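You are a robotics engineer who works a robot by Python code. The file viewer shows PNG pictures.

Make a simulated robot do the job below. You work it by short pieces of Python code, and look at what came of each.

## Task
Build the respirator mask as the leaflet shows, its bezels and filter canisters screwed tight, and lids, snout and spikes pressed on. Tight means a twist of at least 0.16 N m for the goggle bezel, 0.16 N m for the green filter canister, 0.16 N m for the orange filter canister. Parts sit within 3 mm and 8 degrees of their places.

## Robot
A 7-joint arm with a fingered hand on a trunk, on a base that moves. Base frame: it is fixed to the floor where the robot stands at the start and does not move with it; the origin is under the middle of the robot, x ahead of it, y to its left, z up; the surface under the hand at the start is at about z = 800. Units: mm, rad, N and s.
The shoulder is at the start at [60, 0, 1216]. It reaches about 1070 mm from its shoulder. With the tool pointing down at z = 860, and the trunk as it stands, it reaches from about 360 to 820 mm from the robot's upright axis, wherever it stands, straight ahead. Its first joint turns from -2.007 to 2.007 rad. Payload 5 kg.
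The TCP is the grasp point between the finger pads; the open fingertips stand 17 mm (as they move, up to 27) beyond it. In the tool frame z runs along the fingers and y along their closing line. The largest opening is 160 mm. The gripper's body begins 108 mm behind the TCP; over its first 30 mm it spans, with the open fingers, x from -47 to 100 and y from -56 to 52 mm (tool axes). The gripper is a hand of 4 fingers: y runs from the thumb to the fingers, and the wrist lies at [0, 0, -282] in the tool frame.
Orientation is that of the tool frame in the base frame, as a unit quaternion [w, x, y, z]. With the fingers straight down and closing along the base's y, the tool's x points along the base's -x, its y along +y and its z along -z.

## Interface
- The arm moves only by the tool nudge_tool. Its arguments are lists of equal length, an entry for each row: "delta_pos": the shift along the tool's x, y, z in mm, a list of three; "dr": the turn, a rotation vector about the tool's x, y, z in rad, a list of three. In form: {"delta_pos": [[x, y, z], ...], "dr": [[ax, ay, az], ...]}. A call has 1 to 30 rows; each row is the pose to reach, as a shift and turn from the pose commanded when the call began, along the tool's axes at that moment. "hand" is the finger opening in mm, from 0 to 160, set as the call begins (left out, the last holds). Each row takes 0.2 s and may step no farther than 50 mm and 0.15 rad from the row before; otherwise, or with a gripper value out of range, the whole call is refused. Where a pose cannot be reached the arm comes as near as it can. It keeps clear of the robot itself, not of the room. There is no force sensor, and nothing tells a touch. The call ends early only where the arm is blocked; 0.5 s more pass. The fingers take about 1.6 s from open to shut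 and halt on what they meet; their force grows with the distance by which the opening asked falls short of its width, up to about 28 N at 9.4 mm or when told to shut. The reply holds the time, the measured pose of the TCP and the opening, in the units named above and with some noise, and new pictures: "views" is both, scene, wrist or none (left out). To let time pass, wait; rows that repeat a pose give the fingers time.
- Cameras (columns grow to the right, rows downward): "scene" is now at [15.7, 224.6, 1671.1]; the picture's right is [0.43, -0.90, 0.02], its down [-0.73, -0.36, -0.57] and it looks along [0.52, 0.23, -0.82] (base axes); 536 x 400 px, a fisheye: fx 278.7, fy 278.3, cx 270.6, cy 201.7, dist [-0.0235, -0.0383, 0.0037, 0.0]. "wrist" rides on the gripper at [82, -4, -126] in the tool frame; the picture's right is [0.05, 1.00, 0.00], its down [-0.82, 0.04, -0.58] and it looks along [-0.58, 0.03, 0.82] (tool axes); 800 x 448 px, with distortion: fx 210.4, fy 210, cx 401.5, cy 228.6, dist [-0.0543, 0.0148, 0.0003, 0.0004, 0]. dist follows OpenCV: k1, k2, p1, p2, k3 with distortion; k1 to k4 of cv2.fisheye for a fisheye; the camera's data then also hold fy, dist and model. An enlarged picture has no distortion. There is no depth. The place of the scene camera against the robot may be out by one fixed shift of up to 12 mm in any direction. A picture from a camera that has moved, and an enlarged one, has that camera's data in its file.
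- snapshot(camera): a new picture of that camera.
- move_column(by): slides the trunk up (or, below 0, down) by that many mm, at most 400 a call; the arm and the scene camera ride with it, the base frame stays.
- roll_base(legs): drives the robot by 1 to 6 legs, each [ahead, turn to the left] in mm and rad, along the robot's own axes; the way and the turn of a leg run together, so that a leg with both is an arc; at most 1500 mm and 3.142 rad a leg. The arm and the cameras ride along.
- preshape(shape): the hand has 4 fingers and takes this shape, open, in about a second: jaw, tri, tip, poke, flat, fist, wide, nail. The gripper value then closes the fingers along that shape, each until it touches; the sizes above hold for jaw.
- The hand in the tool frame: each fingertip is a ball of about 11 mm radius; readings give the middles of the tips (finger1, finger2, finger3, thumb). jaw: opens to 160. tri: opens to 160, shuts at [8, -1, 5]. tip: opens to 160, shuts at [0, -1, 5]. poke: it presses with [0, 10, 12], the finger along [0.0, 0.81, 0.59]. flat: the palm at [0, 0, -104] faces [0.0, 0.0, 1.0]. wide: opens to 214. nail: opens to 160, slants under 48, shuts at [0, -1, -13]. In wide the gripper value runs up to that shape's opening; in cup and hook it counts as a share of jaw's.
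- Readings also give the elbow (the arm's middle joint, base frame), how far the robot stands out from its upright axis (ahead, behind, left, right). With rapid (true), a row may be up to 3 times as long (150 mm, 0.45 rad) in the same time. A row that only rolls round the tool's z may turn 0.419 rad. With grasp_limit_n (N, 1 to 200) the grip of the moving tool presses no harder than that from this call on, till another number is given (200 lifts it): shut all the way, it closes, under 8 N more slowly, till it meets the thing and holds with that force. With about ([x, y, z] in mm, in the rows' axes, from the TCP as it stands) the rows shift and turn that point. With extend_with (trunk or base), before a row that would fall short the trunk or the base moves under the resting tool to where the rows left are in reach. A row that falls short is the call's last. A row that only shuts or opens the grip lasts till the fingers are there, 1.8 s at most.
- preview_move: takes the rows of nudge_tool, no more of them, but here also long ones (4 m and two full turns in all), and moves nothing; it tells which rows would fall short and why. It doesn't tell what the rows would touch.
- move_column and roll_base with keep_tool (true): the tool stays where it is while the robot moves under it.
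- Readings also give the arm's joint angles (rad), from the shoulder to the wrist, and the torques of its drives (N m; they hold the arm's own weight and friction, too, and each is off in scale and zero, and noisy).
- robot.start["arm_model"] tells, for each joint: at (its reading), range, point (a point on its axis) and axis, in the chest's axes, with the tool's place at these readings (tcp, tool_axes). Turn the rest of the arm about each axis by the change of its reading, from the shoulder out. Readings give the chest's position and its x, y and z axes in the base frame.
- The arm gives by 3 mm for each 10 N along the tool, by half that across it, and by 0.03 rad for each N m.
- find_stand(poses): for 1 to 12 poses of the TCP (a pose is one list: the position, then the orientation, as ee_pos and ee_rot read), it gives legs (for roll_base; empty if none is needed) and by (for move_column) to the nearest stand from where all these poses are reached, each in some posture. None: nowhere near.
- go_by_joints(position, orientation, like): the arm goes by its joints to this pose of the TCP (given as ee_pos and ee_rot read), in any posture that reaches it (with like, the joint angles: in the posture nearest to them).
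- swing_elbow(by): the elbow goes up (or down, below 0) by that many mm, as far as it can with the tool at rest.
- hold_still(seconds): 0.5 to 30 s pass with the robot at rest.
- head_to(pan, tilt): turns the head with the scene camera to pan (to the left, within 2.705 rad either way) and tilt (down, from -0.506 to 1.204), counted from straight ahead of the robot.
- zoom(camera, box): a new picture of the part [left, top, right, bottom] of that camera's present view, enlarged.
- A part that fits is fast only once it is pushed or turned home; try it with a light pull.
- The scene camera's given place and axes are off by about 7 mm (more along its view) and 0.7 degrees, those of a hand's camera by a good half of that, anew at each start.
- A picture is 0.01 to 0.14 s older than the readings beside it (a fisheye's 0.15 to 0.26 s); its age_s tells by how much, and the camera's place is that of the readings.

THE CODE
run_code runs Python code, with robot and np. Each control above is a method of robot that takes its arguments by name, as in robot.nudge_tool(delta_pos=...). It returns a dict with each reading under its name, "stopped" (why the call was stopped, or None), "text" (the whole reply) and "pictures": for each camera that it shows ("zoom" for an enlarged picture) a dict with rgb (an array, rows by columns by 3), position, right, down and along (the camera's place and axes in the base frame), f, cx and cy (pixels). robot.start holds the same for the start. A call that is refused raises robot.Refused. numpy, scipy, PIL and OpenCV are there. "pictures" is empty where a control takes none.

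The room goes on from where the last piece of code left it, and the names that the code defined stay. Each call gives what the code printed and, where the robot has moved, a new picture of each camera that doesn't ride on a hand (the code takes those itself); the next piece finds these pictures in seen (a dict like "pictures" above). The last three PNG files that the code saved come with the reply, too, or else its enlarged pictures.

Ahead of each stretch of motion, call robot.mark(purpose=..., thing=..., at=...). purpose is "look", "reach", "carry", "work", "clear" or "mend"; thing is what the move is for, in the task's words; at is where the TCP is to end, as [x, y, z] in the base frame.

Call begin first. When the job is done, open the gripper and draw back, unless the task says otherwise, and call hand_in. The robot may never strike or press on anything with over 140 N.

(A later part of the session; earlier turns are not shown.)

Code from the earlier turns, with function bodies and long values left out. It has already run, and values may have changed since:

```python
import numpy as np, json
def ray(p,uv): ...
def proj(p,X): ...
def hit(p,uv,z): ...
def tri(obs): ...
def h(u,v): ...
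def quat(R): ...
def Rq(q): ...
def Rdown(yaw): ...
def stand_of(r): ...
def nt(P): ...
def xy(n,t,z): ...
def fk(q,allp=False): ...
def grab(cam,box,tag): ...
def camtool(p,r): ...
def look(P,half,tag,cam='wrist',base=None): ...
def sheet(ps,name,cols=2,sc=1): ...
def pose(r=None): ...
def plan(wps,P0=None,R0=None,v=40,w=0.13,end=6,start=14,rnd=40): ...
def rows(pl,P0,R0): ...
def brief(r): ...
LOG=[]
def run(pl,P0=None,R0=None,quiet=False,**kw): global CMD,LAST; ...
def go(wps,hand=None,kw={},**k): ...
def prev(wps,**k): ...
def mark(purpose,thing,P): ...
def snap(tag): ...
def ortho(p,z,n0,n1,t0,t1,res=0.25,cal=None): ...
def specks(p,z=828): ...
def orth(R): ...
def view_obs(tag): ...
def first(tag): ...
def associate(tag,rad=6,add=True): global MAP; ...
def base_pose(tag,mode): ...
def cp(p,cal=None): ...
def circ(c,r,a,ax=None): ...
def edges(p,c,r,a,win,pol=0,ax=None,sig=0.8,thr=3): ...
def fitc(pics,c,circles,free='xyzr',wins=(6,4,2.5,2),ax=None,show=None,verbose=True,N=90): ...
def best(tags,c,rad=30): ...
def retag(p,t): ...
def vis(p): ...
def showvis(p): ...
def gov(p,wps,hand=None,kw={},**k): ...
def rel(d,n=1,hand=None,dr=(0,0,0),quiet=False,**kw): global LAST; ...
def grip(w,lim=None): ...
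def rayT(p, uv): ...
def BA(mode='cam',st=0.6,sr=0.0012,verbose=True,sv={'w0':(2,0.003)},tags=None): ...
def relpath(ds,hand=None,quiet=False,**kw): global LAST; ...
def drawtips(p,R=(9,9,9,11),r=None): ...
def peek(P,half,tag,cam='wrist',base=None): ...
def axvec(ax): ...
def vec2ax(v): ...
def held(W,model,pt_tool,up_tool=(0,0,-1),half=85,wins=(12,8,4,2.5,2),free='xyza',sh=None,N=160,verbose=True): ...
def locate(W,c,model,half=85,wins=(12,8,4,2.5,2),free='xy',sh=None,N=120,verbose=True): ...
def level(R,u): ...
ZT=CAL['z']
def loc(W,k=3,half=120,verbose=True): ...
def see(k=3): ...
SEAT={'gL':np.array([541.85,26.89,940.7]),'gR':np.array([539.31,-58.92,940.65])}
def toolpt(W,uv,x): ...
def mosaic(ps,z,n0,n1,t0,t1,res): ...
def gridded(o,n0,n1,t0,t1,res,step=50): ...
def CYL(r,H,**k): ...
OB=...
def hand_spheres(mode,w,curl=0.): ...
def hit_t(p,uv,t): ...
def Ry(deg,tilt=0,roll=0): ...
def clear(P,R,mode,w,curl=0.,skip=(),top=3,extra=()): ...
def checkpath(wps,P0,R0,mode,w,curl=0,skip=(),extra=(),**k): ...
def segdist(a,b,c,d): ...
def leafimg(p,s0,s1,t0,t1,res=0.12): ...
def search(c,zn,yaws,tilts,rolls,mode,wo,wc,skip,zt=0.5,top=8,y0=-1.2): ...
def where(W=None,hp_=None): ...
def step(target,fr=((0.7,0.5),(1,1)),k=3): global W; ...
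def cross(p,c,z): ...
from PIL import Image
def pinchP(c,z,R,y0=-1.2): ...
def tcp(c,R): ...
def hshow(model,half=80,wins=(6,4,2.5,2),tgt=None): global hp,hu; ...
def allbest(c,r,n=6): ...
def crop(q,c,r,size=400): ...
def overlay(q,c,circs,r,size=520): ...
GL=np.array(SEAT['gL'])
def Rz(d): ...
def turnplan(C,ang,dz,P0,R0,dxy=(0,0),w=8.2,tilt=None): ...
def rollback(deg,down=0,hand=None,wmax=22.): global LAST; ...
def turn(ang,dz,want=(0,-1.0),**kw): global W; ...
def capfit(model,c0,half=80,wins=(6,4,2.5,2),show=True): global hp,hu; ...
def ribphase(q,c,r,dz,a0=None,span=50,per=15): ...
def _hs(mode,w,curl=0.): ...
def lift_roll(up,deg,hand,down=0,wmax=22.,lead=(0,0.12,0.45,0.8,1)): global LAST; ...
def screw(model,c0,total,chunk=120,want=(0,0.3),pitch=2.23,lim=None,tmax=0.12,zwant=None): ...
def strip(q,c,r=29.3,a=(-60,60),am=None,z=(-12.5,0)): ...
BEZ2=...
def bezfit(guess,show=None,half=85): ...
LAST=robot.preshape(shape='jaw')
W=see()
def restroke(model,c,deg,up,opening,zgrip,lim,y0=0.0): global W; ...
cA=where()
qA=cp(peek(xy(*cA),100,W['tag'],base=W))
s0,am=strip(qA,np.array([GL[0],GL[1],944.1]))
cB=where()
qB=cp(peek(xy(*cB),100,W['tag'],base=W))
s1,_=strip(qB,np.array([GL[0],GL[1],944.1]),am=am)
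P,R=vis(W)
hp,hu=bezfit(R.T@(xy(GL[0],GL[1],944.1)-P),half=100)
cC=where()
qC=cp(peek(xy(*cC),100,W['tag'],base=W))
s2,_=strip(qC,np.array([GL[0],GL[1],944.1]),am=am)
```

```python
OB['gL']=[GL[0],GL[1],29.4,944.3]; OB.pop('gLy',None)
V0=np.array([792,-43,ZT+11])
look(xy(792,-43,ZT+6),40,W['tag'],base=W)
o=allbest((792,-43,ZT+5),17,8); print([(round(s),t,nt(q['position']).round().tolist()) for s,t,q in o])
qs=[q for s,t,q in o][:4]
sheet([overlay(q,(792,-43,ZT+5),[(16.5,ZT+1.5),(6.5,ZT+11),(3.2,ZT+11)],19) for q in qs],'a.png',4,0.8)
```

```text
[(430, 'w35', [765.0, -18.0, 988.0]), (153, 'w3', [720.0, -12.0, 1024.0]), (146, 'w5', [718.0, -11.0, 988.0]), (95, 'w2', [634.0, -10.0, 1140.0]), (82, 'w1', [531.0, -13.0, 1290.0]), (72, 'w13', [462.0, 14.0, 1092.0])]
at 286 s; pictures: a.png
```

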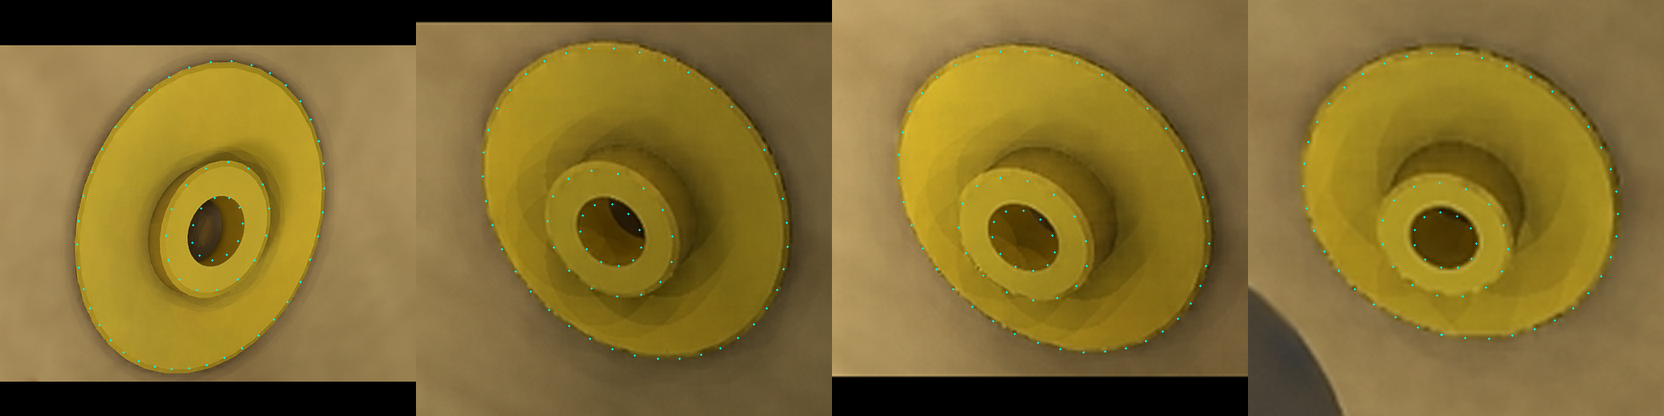

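```python
sh=[]
cV,csV,_=fitc(qs,(792,-43,ZT+10.5),[dict(r=3.6,dz=0),dict(r=7,dz=0,arc='far',w=80,thr=1.2),dict(r=16.7,dz=-9.5,fz=True,arc='far',w=90)],free='xyzr',wins=(5,3,2),show=sh)
sheet(sh,'a.png',4,0.8)
search(cV,ZT+6,range(-60,70,10),(0,),(0,),'nail',20,9,('valve','valveh'))
print('seat')
for y in range(0,100,10):
    R=Ry(y); print(y,clear(pinchP(SEAT['sn'],925,R),R,'nail',9,1,skip=('spin','sboss','sseat'),top=3))
P0,R0=vis(W)
def prevpose(P,R,via=()):
    P0,R0=vis(W); pl=plan(list(via)+[(P,R)],P0,R0); pl=[pl[int(i)] for i in np.linspace(0,len(pl)-1,min(30,len(pl)))]
    rw=rows(pl,P0,R0); d=np.array(rw['dr'])
    for i in range(1,len(d)):
        n_=np.linalg.norm(d[i]); alt=d[i]*(1-2*np.pi/max(n_,1e-9))
        if np.linalg.norm(alt-d[i-1])<np.linalg.norm(d[i]-d[i-1]): d[i]=alt
    rw['dr']=d.tolist(); print(robot.preview_move(**rw)['text'].split('\nfingertips')[0])
for y in (20,35,50):
    prevpose(pinchP(SEAT['sn'],925,Ry(y)),Ry(y),via=[(xy(540,27,990),Ry(-150)),(xy(792,-43,880),Ry(-20)),(xy(560,-20,1000),Ry(10)),(xy(420,-12,980),Ry(y))])
```

```text
centre [791.74, -43.16, 849.53] r,dz [(3.56, 0.0), (6.39, 0.0), (16.79, -10.1)]  n 687 inl 0.89 mad 0.19
(-10, 0, 0, [('spare/blue1', 9.1), ('spare/blue1', 6.7), ('sparenail/blue1', 15.9)])
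(-20, 0, 0, [('spare/blue1h', 5.6), ('spare/blue1', 4.1), ('spare/glid', 11.0)])
(0, 0, 0, [('spare/white2', 1.6), ('sparenail/white2', 7.2), ('sparenail/white2', 21.3)])
(10, 0, 0, [('spare/white2', 0.6), ('sparenail/white2', 6.0), ('spare/blue2', 9.7)])
(20, 0, 0, [('spare/white2', 10.4), ('spare/blue2', 0.4), ('spare/blue2', -1.3)])
(50, 0, 0, [('spare/board', 5.4), ('spare/blue2', 0.3), ('spare/sp1', -3.1)])
(40, 0, 0, [('spare/white2', 3.3), ('spare/blue2h', -3.8), ('spare/blue2', -1.3)])
(-30, 0, 0, [('spare/table', 11.0), ('spare/glid', 3.7), ('spare/glid', -4.7)])
seat
0 [('spare/gboss', -3.8), ('spare/gnip', 1.4), ('sparenail/gboss', 7.0)]
10 [('spare/gboss', 1.5), ('spare/gnip', 12.3), ('sparenail/gboss', 18.1)]
20 [('spare/gboss', 14.4), ('thumbnail/dome', 17.9), ('thumb/dome', 19.6)]
30 [('thumbnail/dome', 17.3), ('thumb/dome', 18.7), ('thumb/oboss', 21.8)]
40 [('thumbnail/dome', 16.8), ('thumb/dome', 18.0), ('thumb/oboss', 23.1)]
50 [('thumbnail/dome', 16.3), ('thumb/dome', 17.3), ('fingernail/dome', 24.2)]
60 [('thumbnail/dome', 15.9), ('thumb/dome', 16.7), ('fingernail/dome', 24.6)]
70 [('thumbnail/dome', 15.7), ('thumb/dome', 16.1), ('fingernail/dome', 24.8)]
80 [('thumbnail/dome', 15.5), ('thumb/dome', 15.7), ('fingernail/dome', 25.0)]
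90 [('thumbnail/dome', 15.5), ('thumb/dome', 15.6), ('fingernail/dome', 25.0)]
every row is in reach
every row is in reach
every row is in reach
at 286 s; pictures: scene, a.png
```

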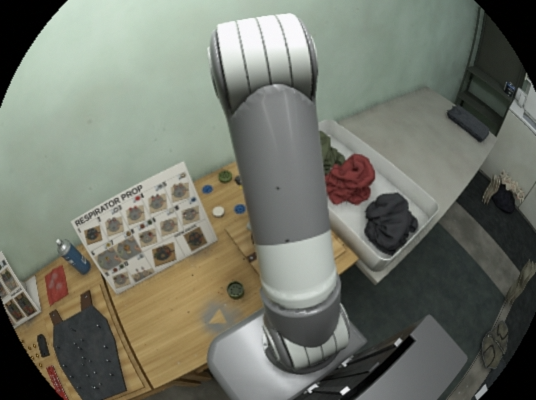

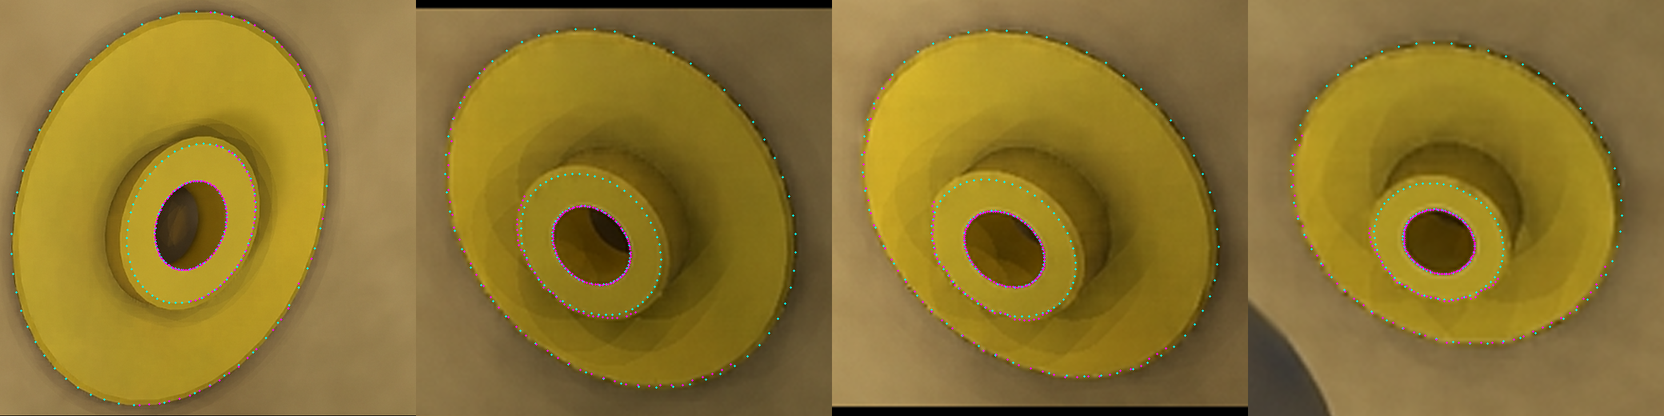

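```python
THING='yellow valve'
R=Ry(-11); P0,R0=vis(W)
wps=[(P0+[0,0,16],R0),(xy(545,25,985),Ry(-150)),(xy(660,-10,975),Ry(-85)),(xy(770,-38,935),Ry(-30)),(pinchP(cV,893,R),R)]
pl=[(P0,R0)]+plan(wps,P0,R0,w=0.145,start=8,end=8)
print(len(pl),sorted([(clear(P,R_,'jaw',62,top=1,skip=('gL','gLb'))[0],i) for i,(P,R_) in enumerate(pl)],key=lambda x:x[0][1])[:5])
print(clear(wps[-1][0],R,'nail',160))
mark('reach',THING,pinchP(cV,ZT+6,R))
run(pl,P0,R0,hand=61.,grasp_limit_n=200)
LAST=robot.preshape(shape='nail'); LOG.append(LAST); brief(LAST)
W=see()
VAL=[dict(r=3.56,dz=0),dict(r=16.79,dz=-10.1,arc='far',w=90),dict(r=16.79,dz=-10.9,arc='near',w=70)]
sh=[]; cV=locate(W,cV,VAL,half=40,sh=sh,wins=(8,4,2.5,2))
for nm,c_ in (('glid',(880,-8.8,850)),('white1',(883,-107,848)),('blue1',(871,83,845)),('blue2',(708,31,845)),('sp1',(706,-25,850)),('sp2',(704,-148,850)),('white2',(740,105,848)),('ocan',(892,153,860))):
    u=proj(W,xy(*c_))[0]
    if 0<u[0]<800 and 0<u[1]<448: look(xy(*c_),60,W['tag'],base=W)
sheet(sh+[W['rgb']],'a.png',2,1)
```

```text
24 [(('side/gR', -6.0), 0), (('side/gR', -1.1), 1), (('sidenail/gR', 2.7), 2), (('sidenail/gR', 8.8), 3), (('thumbnail/gLx', 13.7), 8)]
[('spare/blue1h', 50.4), ('spare/white2', 52.2), ('thumb/sp2', 55.7)]
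t 292.3 ntz [785.2 -46.9 891.8] yaw -11.7 zax [   -4.    -1. -1000.] grip 61.3 tips [[30.2, 40.6, 5.8], [0.6, 41.4, 6.5], [-29.9, 41.0, 6.9], [0.3, -42.8, 4.1]] 
   q [0.546, 0.977, 0.278, 1.344, -0.578, 1.011, -1.85] tau [-1.25, -35.9, 3.98, -8.17, -0.06, -0.04, -0.03] trunk [-825.0, 165.0] stopped None
t 293.2 ntz [784.9 -47.1 892.2] yaw -11.7 zax [   -4.    -1. -1000.] grip 160.0 tips [[30.3, 117.6, -8.4], [-0.6, 89.9, 6.9], [-30.3, 118.4, -10.0], [-0.5, -91.0, 4.9]] 
   q [0.548, 0.977, 0.278, 1.346, -0.576, 1.009, -1.85] tau [-1.2, -35.48, 4.45, -8.44, -0.08, 0.07, -0.06] trunk [-825.0, 165.0] stopped None
loc 18 specks, good 18 shift [-0.  -1.2  0.4] [-0.2 -1.2 -0.3] sd [0.09, 0.09, 0.05]
vis ntz [785.2 -46.4 891.2] yaw -11.7 zax [   -4.    -3. -1000.]
centre [791.84, -43.04, 849.53] r,dz [(3.56, 0.0), (16.79, -10.1), (16.79, -10.9)]  n 177 inl 0.81 mad 0.21
at 293 s; pictures: scene, a.png
```

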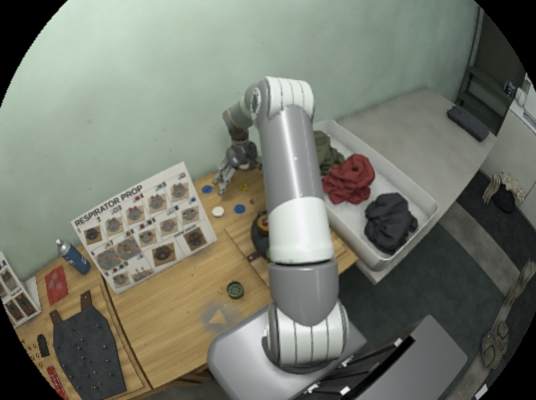

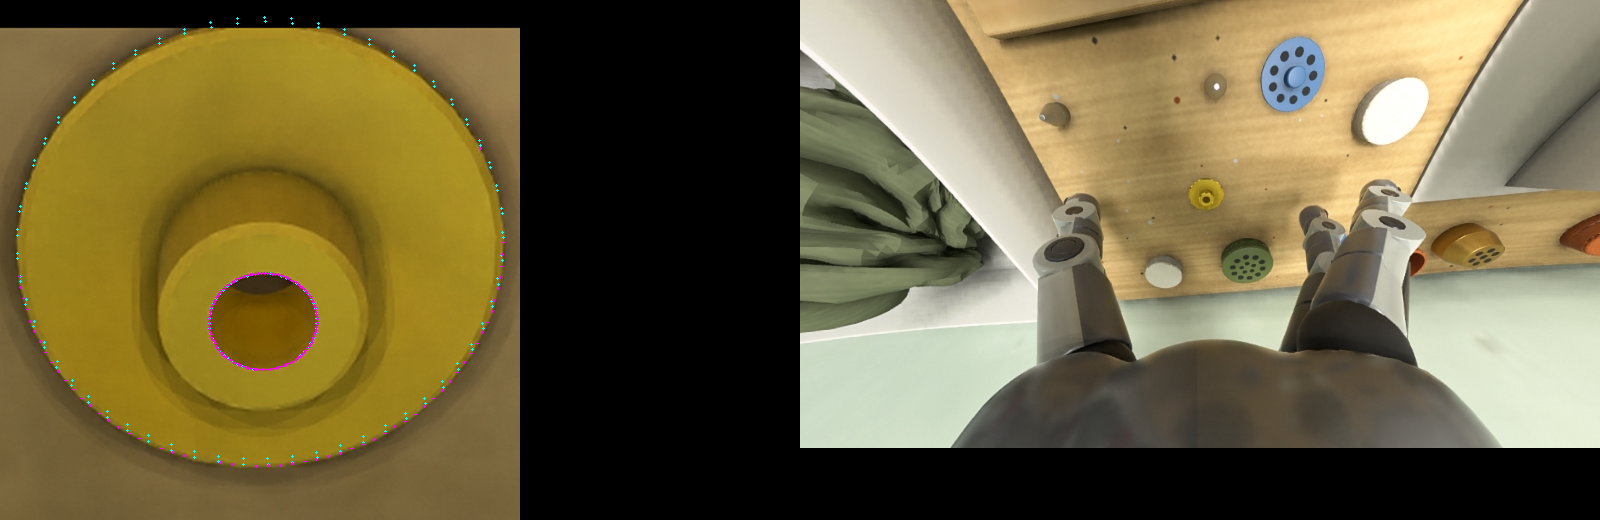

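```python
ps=[look(xy(893,235,855),45,W['tag'],base=W),look(xy(905,372,848),35,W['tag'],base=W)]
R=Ry(-11.5); P0,R0=vis(W); T=pinchP(cV,857,R)
zs=[889,886,882,878,874,870,867,864,861,858.5,857]
pl=[(np.r_[(P0+(T-P0)*min(1,(i+1)/6))[:2],z],R) for i,z in enumerate(zs)]
run(pl,P0,R0,hand=21.)
W=see()
sh=[]; cV=locate(W,cV,VAL[:1],half=45,sh=sh,wins=(8,4,2.5,2))
P,R=vis(W); print(R.T@(xy(*cV)-P))
ps.append(peek(xy(*cV),60,W['tag'],base=W))
sheet(ps,'a.png',2,1)
```

```text
t 295.9 ntz [793.2 -43.2 856.8] yaw -11.7 zax [   -3.    -3. -1000.] grip 26.0 tips [[30.0, 125.1, -14.3], [0.2, 20.4, -12.6], [-30.2, 124.6, -15.0], [-0.7, -28.5, -14.7]] 
   q [0.527, 1.047, 0.267, 1.304, -0.578, 0.972, -1.824] tau [-0.91, -36.71, 4.37, -7.92, -0.03, 0.0, -0.06] trunk [-825.0, 165.0] stopped None
loc 9 specks, good 9 shift [-0.1 -1.   1.1] [-0.2 -0.  -1.1] sd [0.15, 0.09, 0.05]
vis ntz [793.1 -42.  856.6] yaw -11.7 zax [   -4.    -3. -1000.]
centre [791.8, -43.07, 849.53] r,dz [(3.56, 0.0)]  n 120 inl 1.00 mad 0.15
[ 1.  -1.3  7.1]
at 296 s; pictures: scene, a.png
```

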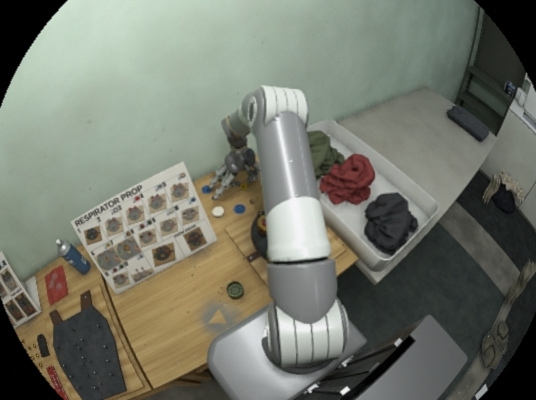

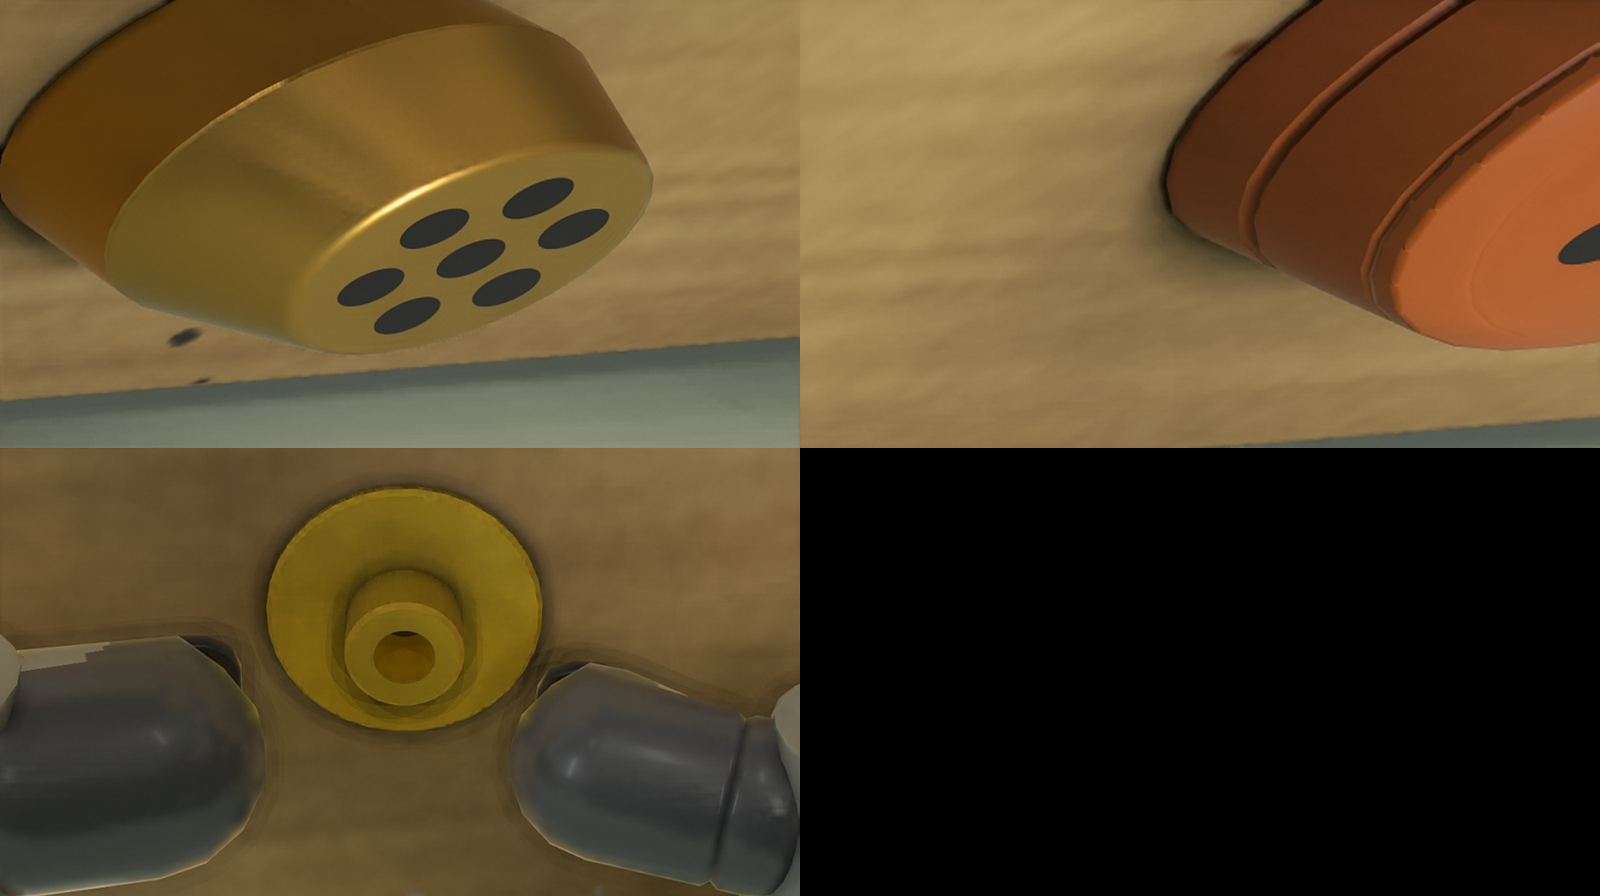

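```python
d=nt(R@np.array([0.9,-0.1,12.2]))
relpath([d*[1,1,f] for f in (0.35,0.75,1)])
grip(0,5)
mark('carry',THING,pinchP(SEAT['sn'],924.5,Ry(25)))
relpath([(0,0,z) for z in (3,8,16,26)])
W=see()
P,R=vis(W); p=peek(P,50,W['tag'],base=W); Image.fromarray(p['rgb']).resize((1600,896),Image.LANCZOS).save('a.png')
```

```text
t 296.9 ntz [791.2 -41.6 843.3] yaw -11.7 zax [   -4.    -1. -1000.] grip 19.9 tips [[29.8, 123.4, -12.6], [-0.1, 20.3, -12.5], [-29.7, 124.9, -15.6], [-0.3, -23.7, -14.7]] 
   q [0.525, 1.068, 0.265, 1.302, -0.578, 0.953, -1.813] tau [-1.21, -36.49, 4.2, -7.95, -0.03, -0.04, -0.07] trunk [-825.0, 165.0] stopped None
t 298.4 ntz [791.6 -42.5 846.4] yaw -11.7 zax [   -3.    -3. -1000.] grip 7.4 tips [[29.5, 113.7, -5.5], [0.4, 12.6, -13.2], [-30.5, 112.8, -5.4], [-0.4, -16.1, -15.4]] 
   q [0.525, 1.066, 0.265, 1.304, -0.576, 0.953, -1.813] tau [-0.66, -34.53, 4.37, -7.47, -0.05, 0.09, -0.14] trunk [-825.0, 165.0] stopped None
t 299.7 ntz [791.9 -42.1 870.4] yaw -11.7 zax [   -2.     0. -1000.] grip 6.1 tips [[30.7, 100.0, 2.6], [0.3, 13.2, -11.7], [-30.0, 100.6, 2.0], [0.0, -15.5, -14.2]] 
   q [0.532, 1.021, 0.274, 1.316, -0.576, 0.991, -1.836] tau [-0.45, -36.64, 4.1, -8.17, -0.06, -0.06, -0.12] trunk [-825.0, 165.0] stopped None
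loc 15 specks, good 15 shift [ 0.1 -0.5 -0.8] [-0.4 -0.3 -0.8] sd [0.14, 0.08, 0.04]
vis ntz [792.9 -41.4 871.1] yaw -11.6 zax [   -2.     0. -1000.]
at 300 s; pictures: scene, a.png
```

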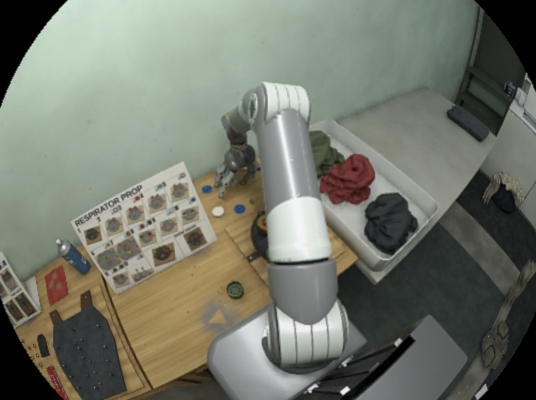

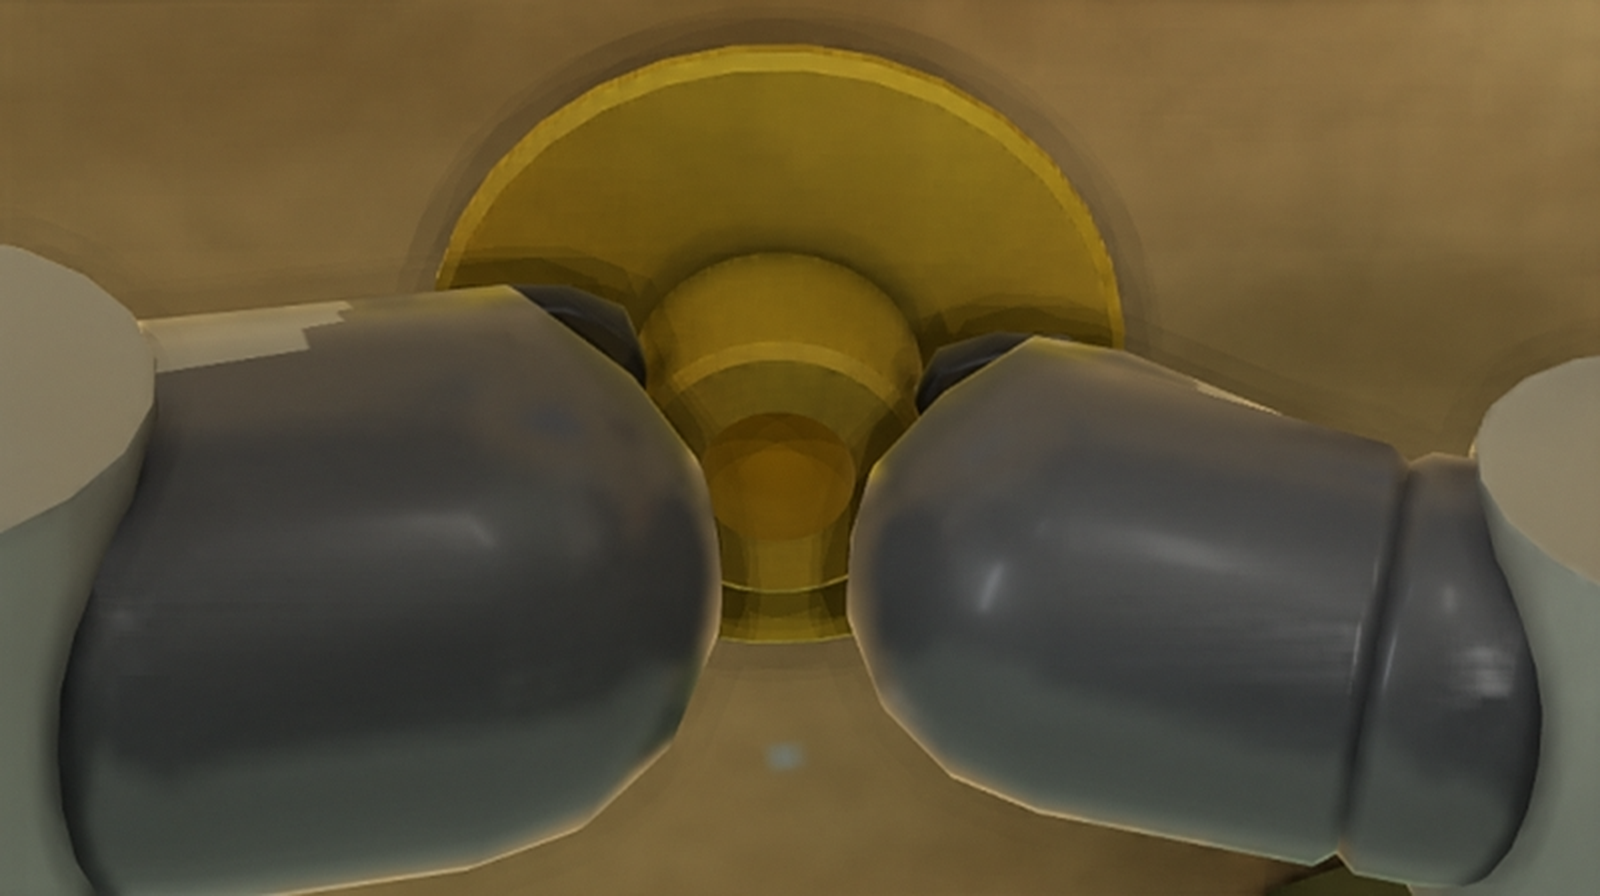

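```python
sh=[]
qv=[q for s,t,q in allbest((792,-43,ZT+5),15,3)]+[cp(ps[-1])]
mod=[dict(r=3.56,dz=0,fr=False),dict(r=6.39,dz=0,arc='near',w=80,thr=0.8,fr=True),dict(r=16.0,dz=-9.3,arc='all',thr=0.8,fr=True,fz=True),dict(r=16.79,dz=-10.1,arc='far',w=90,fr=False)]
c_,cs_,_=fitc(qv,cV,mod,free='xy',wins=(3,2,2),show=sh)
sheet(sh,'b.png',4,0.8)
P,R=vis(W); q=cp(p)
VH=[dict(r=3.56,dz=0,arc='near',w=70,thr=0.7),dict(r=3.56,dz=0,arc='far',w=50,thr=0.5),dict(r=cs_[1]['r'],dz=0,arc='near',w=45,thr=1),dict(r=cs_[2]['r'],dz=cs_[2]['dz'],arc='near',w=75,thr=1),dict(r=16.79,dz=-10.1,arc='far',w=10,thr=1)]
def multifit(q,model,guess,tls=(-6,0,6),dzs=(-2,0,2),dxs=(0,),wins=(7,4,2.5,2,1.5),show=None,free='xyza',N=200,u0=None):
    P,R=vis(W); out=[]
    for tl in tls:
      for dz in dzs:
        for dx in dxs:
            g=np.array(guess,float)+np.array([-0.66,0,1])*dz+[dx,0,0]; u=np.array([np.sin(np.radians(tl)),0,-np.cos(np.radians(tl))])
            if u0 is not None: u=u+np.array(u0)-[0,0,-1]; u/=np.linalg.norm(u)
            try: c,cs,ax=fitc([q],nt(P+R@g),model,free=free,ax=vec2ax(R@u),wins=wins,N=N,verbose=False)
            except Exception as e: continue
            n=0
            for k in cs:
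                v=nt(q['position'])-c; a0=np.arctan2(v[1],v[0]); a=np.linspace(0,2*np.pi,N,endpoint=False); da=np.abs((a-a0+np.pi)%(2*np.pi)-np.pi); arc=k.get('arc','all')
                if arc=='near': a=a[da<np.radians(k['w'])]
                elif arc=='far': a=a[da>np.pi-np.radians(k['w'])]
                cc=xy(*c)+k['dz']*axvec(ax); e=edges(q,cc,k['r'],a,1.5,k.get('pol',0),ax,thr=k.get('thr',3))
                if len(e[0]): n+=(np.abs(((proj(q,circ(cc,k['r'],e[2],ax))-e[0])*e[1]).sum(1))<0.7).sum()
            out.append((n,c,ax))
    out.sort(key=lambda x:-x[0]); n,c,ax=out[0]
    c,cs,ax=fitc([q],c,model,free=free,ax=ax,wins=(1.5,),N=N,show=show)
    a,u=R.T@(xy(*c)-P),R.T@axvec(ax); print([int(o[0]) for o in out][:9],'in tool',a.round(2).tolist(),u.round(3).tolist()); return a,u
sh=[]; hp,hu=multifit(q,VH,(0,-1,-3.5),dxs=(-1,0,1),show=sh); sheet(sh,'a.png',1,1.8)
```

```text
centre [791.75, -43.13, 849.53] r,dz [(3.56, 0.0), (6.36, 0.0), (16.13, -8.87), (16.79, -10.1)]  n 911 inl 0.88 mad 0.27
centre [793.09, -42.34, 874.89] r,dz [(3.56, 0.0), (3.56, 0.0), (6.36, 0.0), (16.13, -8.87), (16.79, -10.1)] tilt deg [0.4 0. ] n 266 inl 1.00 mad 0.14
[263, 263, 263, 263, 263, 263, 263, 263, 263] in tool [-0.38, -0.9, -3.75] [-0.004, 0.002, -1.0]
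at 300 s; pictures: b.png, a.png
```

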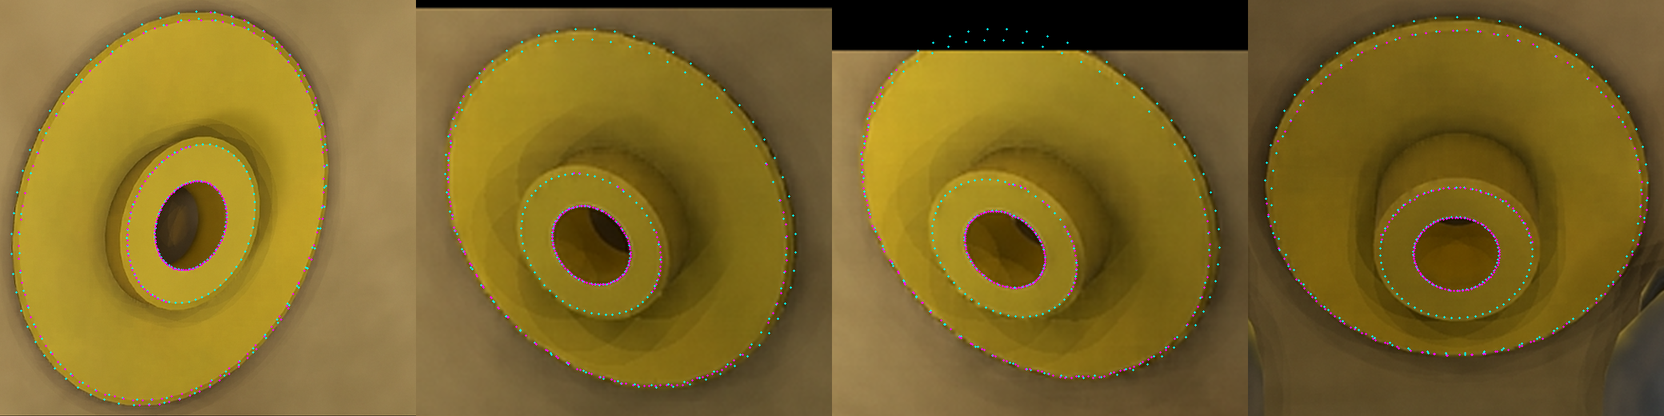

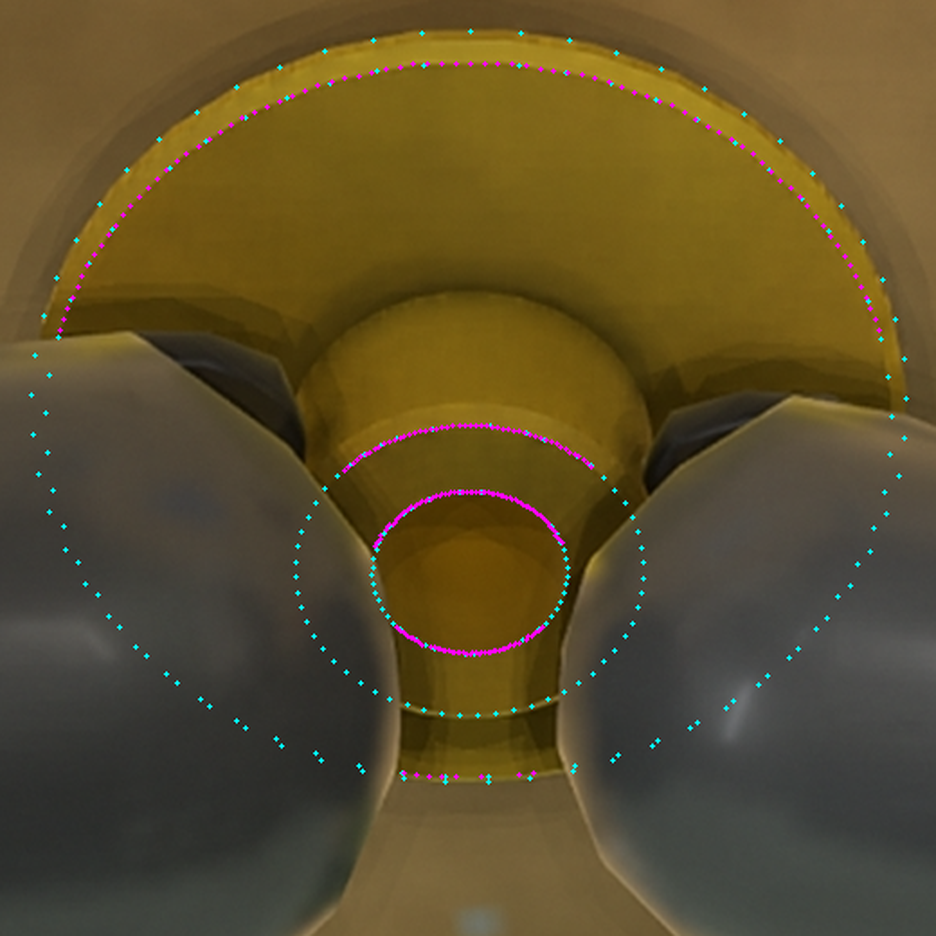

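```python
OB.pop('valve',None);OB.pop('valveh',None)
SN=SEAT['sn']; Rg=level(Ry(24),hu); P0,R0=vis(W)
wps=[(xy(785,-41,925),Ry(-11)),(xy(690,-32,992),Ry(-3)),(xy(500,-17,990),Ry(17)),(tcp((SN[0]+3,SN[1],972),Rg),Rg),(tcp((SN[0],SN[1],950),Rg),Rg)]
ex=[('val',hp+np.array([0,0,2]),9.5)]+[('val',hp+np.array([14*np.cos(a),14*np.sin(a),9]),3) for a in np.linspace(0,6.28,9)]
checkpath(wps,P0,R0,'nail',7,1,extra=ex)
pl=plan(wps,P0,R0,end=4)
if min(clear(P,R_,'nail',7,1,top=1,extra=ex)[0][1] for P,R_ in pl)>5:
    run(pl,P0,R0)
    W=see()
    P,R=vis(W); q=cp(peek(P,50,W['tag'],base=W)); sh=[]
    hp,hu=multifit(q,VH,hp,tls=(0,),dzs=(0,),show=sh); print(where()-SN)
    q2=cp(look(xy(*SN),70,W['tag'],base=W))
    sheet(sh+[overlay(q2,SN,[(17.9,924.3),(24.3,918.3),(1.5,930)],32)],'a.png',2,1.5)
```

```text
15 rows; least: [(14, [414.0, -11.0, 946.0], ('val/spin', 8.5)), (13, [415.0, -11.0, 952.0], ('val/spin', 14.4)), (12, [417.0, -11.0, 962.0], ('val/spin', 24.5))]
t 303.4 ntz [414.1 -10.1 947. ] yaw 24.0 zax [    6.     2. -1000.] grip 6.1 tips [[30.5, 100.4, 1.7], [0.3, 13.2, -11.7], [-30.0, 100.6, 2.0], [0.0, -15.5, -14.2]] 
   q [1.152, 0.291, 0.436, 2.496, -0.426, 0.457, -2.58] tau [-1.33, -16.52, 2.32, -4.33, -0.17, -0.01, -0.02] trunk [-825.0, 165.0] stopped None
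loc 16 specks, good 15 shift [ 0.4  0.2 -0. ] [-0.5 -0.2 -0.2] sd [0.22, 0.21, 0.27]
vis ntz [414.7 -10.7 945.9] yaw 24.1 zax [    4.     1. -1000.]
centre [415.48, -11.53, 949.82] r,dz [(3.56, 0.0), (3.56, 0.0), (6.36, 0.0), (16.13, -8.87), (16.79, -10.1)] tilt deg [-0.1  0.1] n 270 inl 1.00 mad 0.11
[269] in tool [-0.38, -1.04, -3.91] [-0.003, 0.002, -1.0]
[ 0.8  0.5 25.5]
at 303 s; pictures: scene, a.png
```

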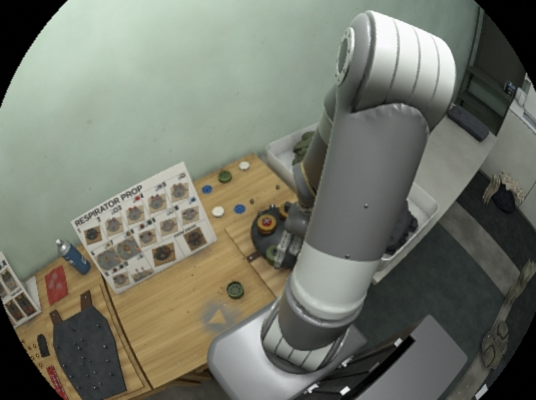

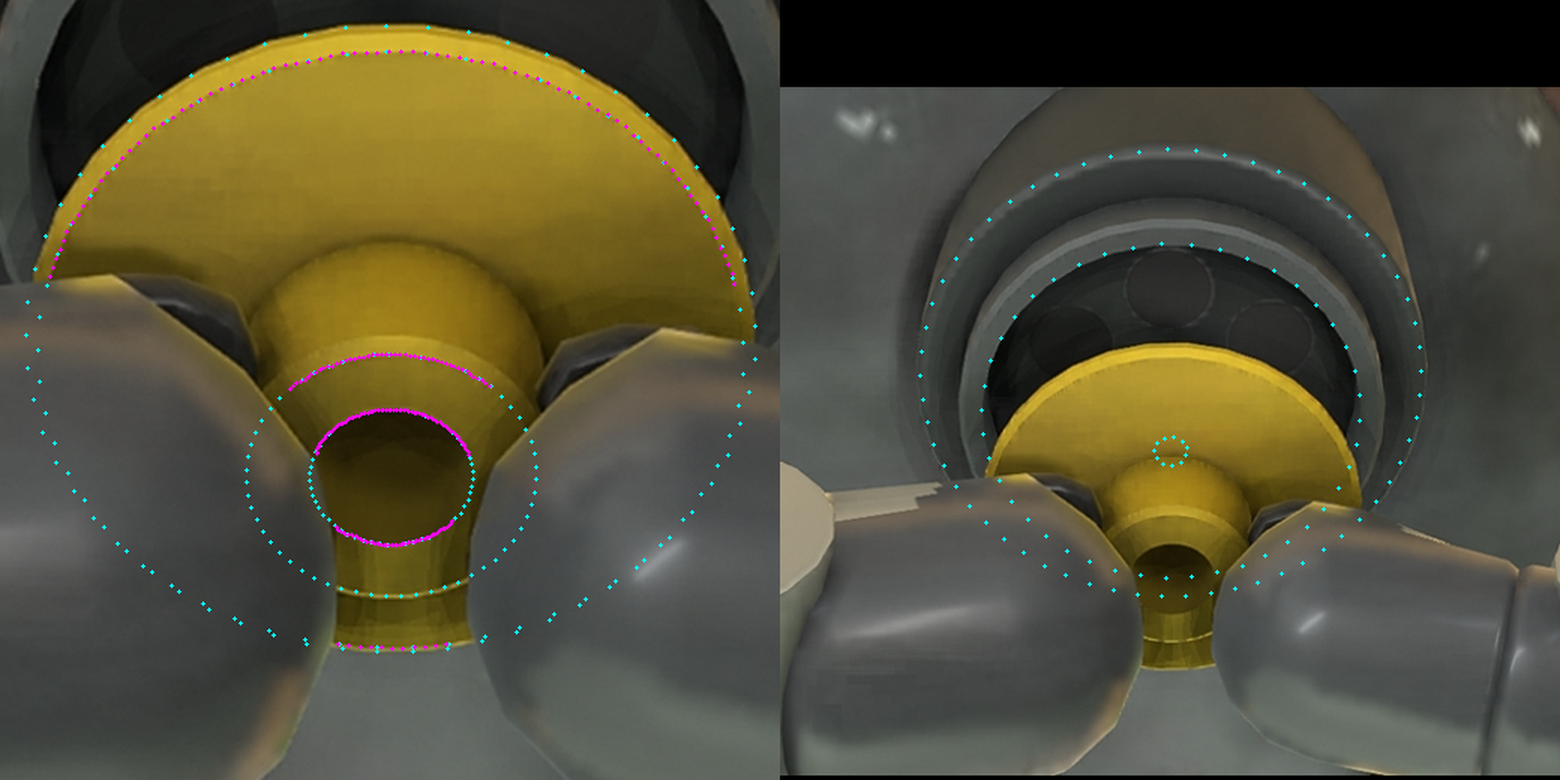

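```python
SEATM=[dict(r=17.9,dz=0,arc='near',w=95)]
def seatfit(c0,model,half=70,**k):
    q=cp(peek(xy(*c0),half,W['tag'],base=W)); return fitc([q],c0,model,free='xy',wins=(5,3,2),N=200,**k)[0]
s1=seatfit(SN,SEATM)
tg=(s1[:2]+SN[:2])/2
off=step((tg[0],tg[1],943.3),fr=((0.8,0.5),(1,1)))
s2=seatfit(SN,[dict(r=17.9,dz=0,arc='near',w=70)]); print(where()-s2)
```

```text
centre [414.8, -11.91, 924.3] r,dz [(17.9, 0.0)]  n 102 inl 0.97 mad 0.17
t 304.2 ntz [411.5 -11.3 939.2] yaw 24.0 zax [    4.     2. -1000.] grip 6.1 tips [[30.5, 100.4, 1.7], [0.3, 13.2, -11.7], [-30.0, 100.6, 2.0], [0.0, -15.5, -14.2]] 
   q [1.138, 0.309, 0.417, 2.501, -0.443, 0.433, -2.553] tau [-1.34, -16.37, 1.92, -4.57, -0.19, 0.01, -0.05] trunk [-825.0, 165.0] stopped None
loc 12 specks, good 11 shift [-0.2 -1.2  0.4] [ 1.3 -0.9 -0.2] sd [0.27, 0.24, 0.27]
vis ntz [412.7 -10.7 938.9] yaw 24.0 zax [    5.     1. -1000.]
   held point [413.41, -11.47, 942.81] off [-1.34, 0.51, -0.49]
centre [414.67, -11.89, 924.3] r,dz [(17.9, 0.0)]  n 78 inl 1.00 mad 0.18
[-1.3  0.4 18.5]
at 304 s; pictures: scene, 902_zoom.png, 903_zoom.png, 904_zoom.png
```

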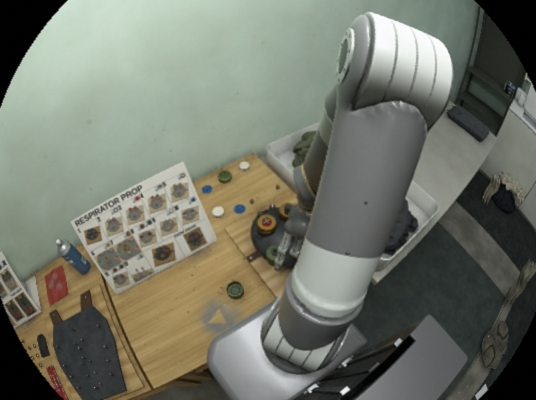

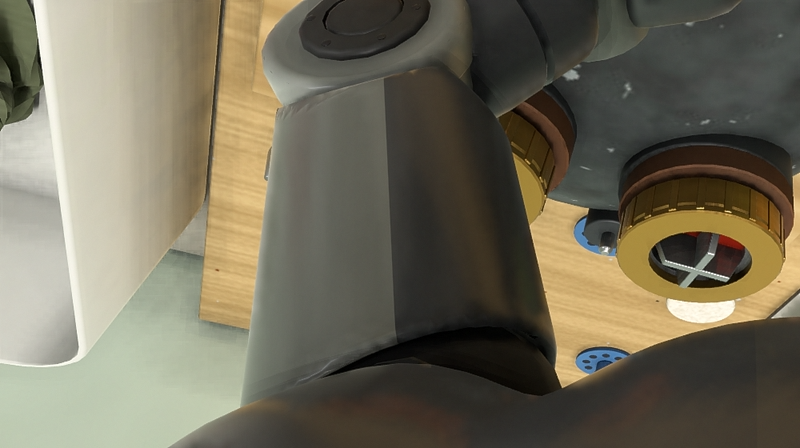

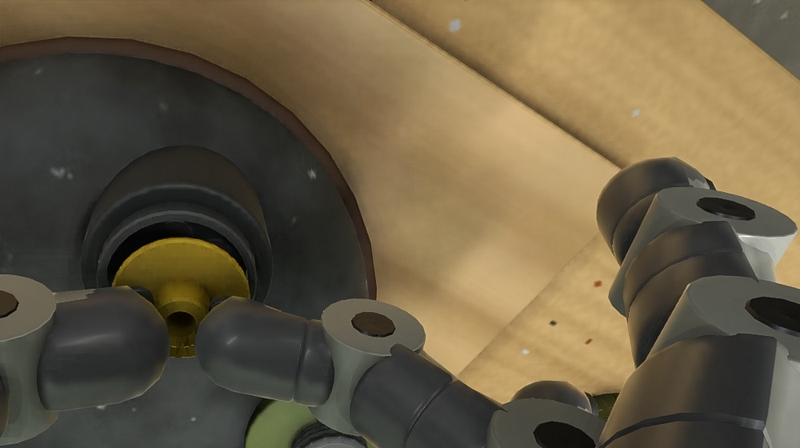

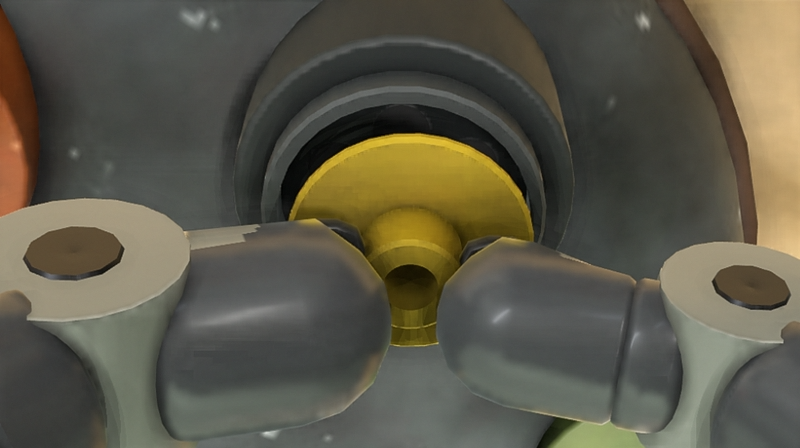

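```python
relpath([(1.1,-0.4,0),(1.1,-0.4,-2),(1.1,-0.4,-5.5)])
W=see()
P,R=vis(W); q=cp(peek(P,50,W['tag'],base=W)); sh=[]
hp,hu=multifit(q,VH,hp,tls=(0,),dzs=(0,),show=sh)
s2=seatfit(SN,[dict(r=17.9,dz=0,arc='near',w=50)]); print(where()-s2,where()-SN)
Image.fromarray(q['rgb']).resize((1600,896),Image.LANCZOS).save('a.png')
```

```text
t 305.1 ntz [413.4 -12.1 932.8] yaw 24.1 zax [    4.     2. -1000.] grip 6.1 tips [[30.5, 100.4, 1.7], [0.3, 13.2, -11.7], [-30.0, 100.6, 2.0], [0.0, -15.5, -14.2]] 
   q [1.119, 0.332, 0.398, 2.496, -0.461, 0.414, -2.529] tau [-1.08, -18.22, 2.46, -4.53, -0.15, -0.06, -0.05] trunk [-825.0, 165.0] stopped None
loc 6 specks, good 6 shift [ 0.4 -0.3  0.5] [ 0.5  0.3 -0.8] sd [0.33, 0.31, 0.36]
vis ntz [414.1 -11.8 932.8] yaw 24.1 zax [    4.     1. -1000.]
centre [414.92, -12.61, 936.68] r,dz [(3.56, 0.0), (3.56, 0.0), (6.36, 0.0), (16.13, -8.87), (16.79, -10.1)] tilt deg [ 0.2 -0.2] n 263 inl 0.99 mad 0.09
[259] in tool [-0.39, -1.08, -3.91] [-0.005, -0.005, -1.0]
centre [414.99, -11.9, 924.3] r,dz [(17.9, 0.0)]  n 55 inl 1.00 mad 0.13
[-0.1 -0.7 12.4] [ 0.2 -0.6 12.4]
at 305 s; pictures: scene, a.png
```

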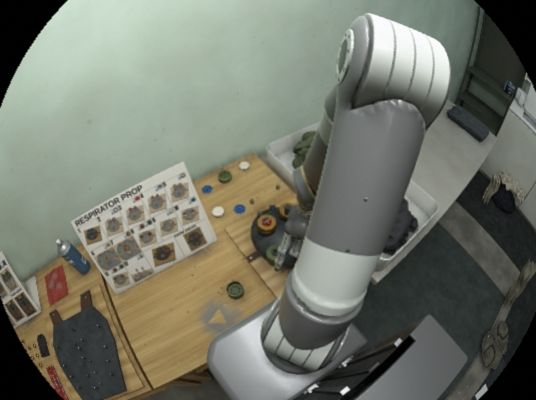

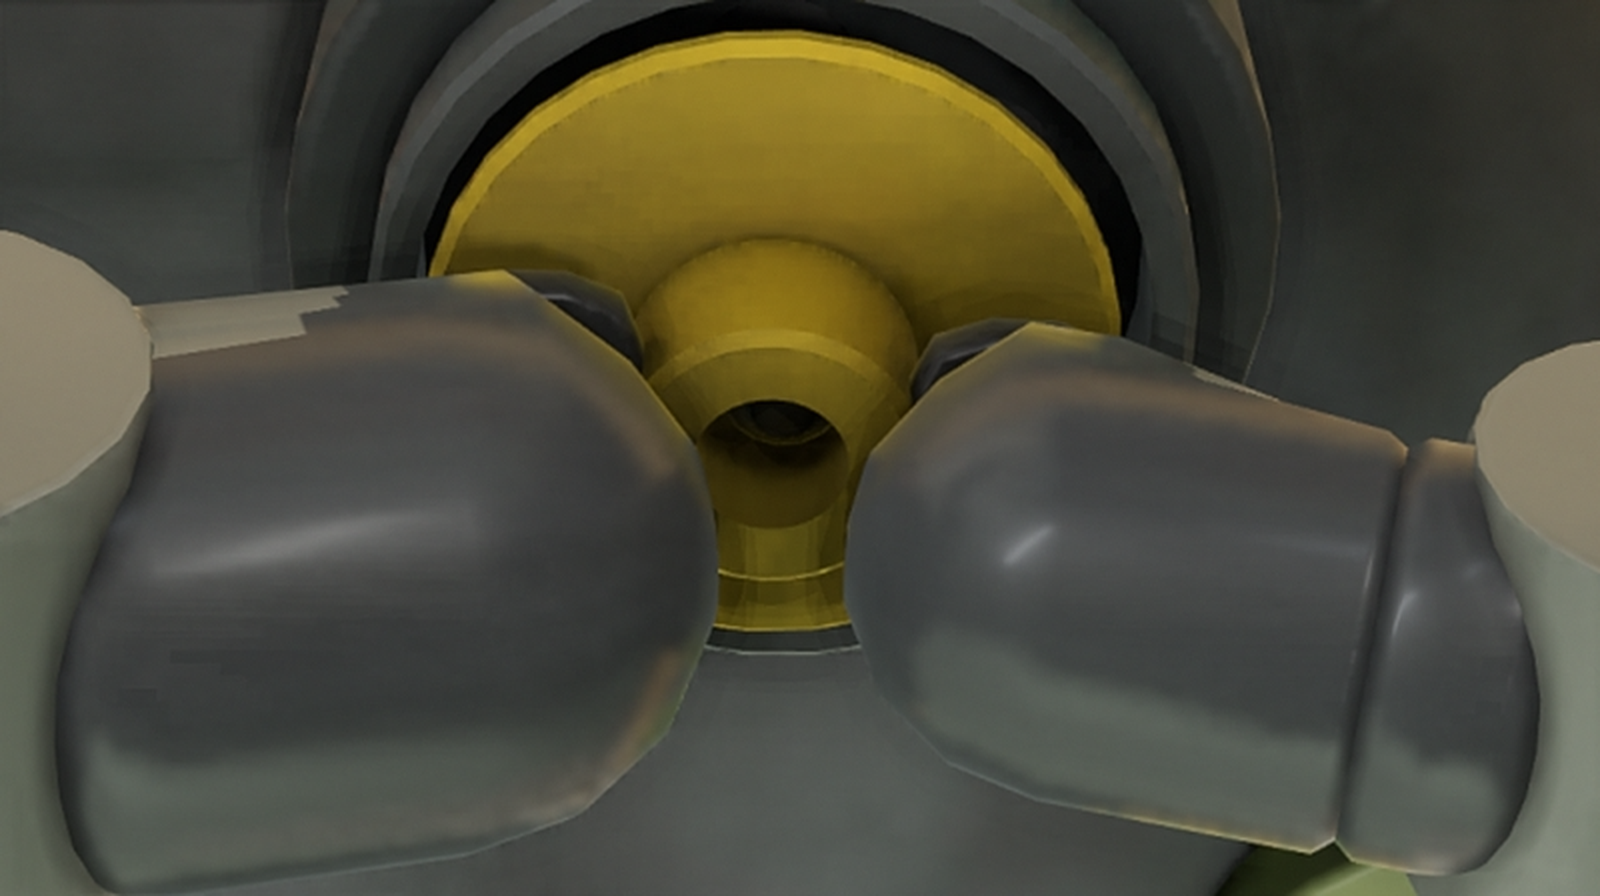

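```python
relpath([(0,0.4,-3),(0,0.4,-6),(0,0.4,-7.6)])
W=see()
P,R=vis(W); q=cp(peek(P,50,W['tag'],base=W))
hp,hu=multifit(q,[dict(k) for k in VH[:4]],hp,tls=(0,),dzs=(0,),free='xyz',u0=hu); z=where(); print(z)
if z[2]<930.6:
    mark('clear',THING,P+[0,0,40])
    grip(20,200)
    W=see()
    q2=cp(look(xy(*SN),60,W['tag'],base=W))
    print(fitc([q2],(SN[0],SN[1],929.3),VH[:4],free='xyz',wins=(4,3,2),N=200)[0])
    sheet([q['rgb'],q2['rgb']],'a.png',1,1.6)
```

```text
t 305.9 ntz [412.9 -13.3 927.8] yaw 24.0 zax [    4.     2. -1000.] grip 6.1 tips [[30.5, 100.4, 1.7], [0.3, 13.2, -11.7], [-30.0, 100.6, 2.0], [0.0, -15.5, -14.2]] 
   q [1.105, 0.347, 0.38, 2.498, -0.475, 0.394, -2.505] tau [-1.4, -17.42, 2.21, -4.0, -0.21, 0.08, -0.03] trunk [-825.0, 165.0] stopped None
loc 5 specks, good 5 shift [0.6 0.1 0.4] [ 1.  -1.5  0.8] sd [0.33, 0.32, 0.39]
vis ntz [413.4 -11.6 927.4] yaw 24.0 zax [    4.    -0. -1000.]
centre [414.27, -12.34, 931.1] r,dz [(3.56, 0.0), (3.56, 0.0), (6.36, 0.0), (16.13, -8.87)]  n 244 inl 0.98 mad 0.10
[234] in tool [-0.5, -1.07, -3.68] [-0.005, -0.005, -1.0]
[414.3 -12.3 931.1]
at 306 s; pictures: scene, 917_zoom.png, 918_zoom.png, 919_zoom.png
```

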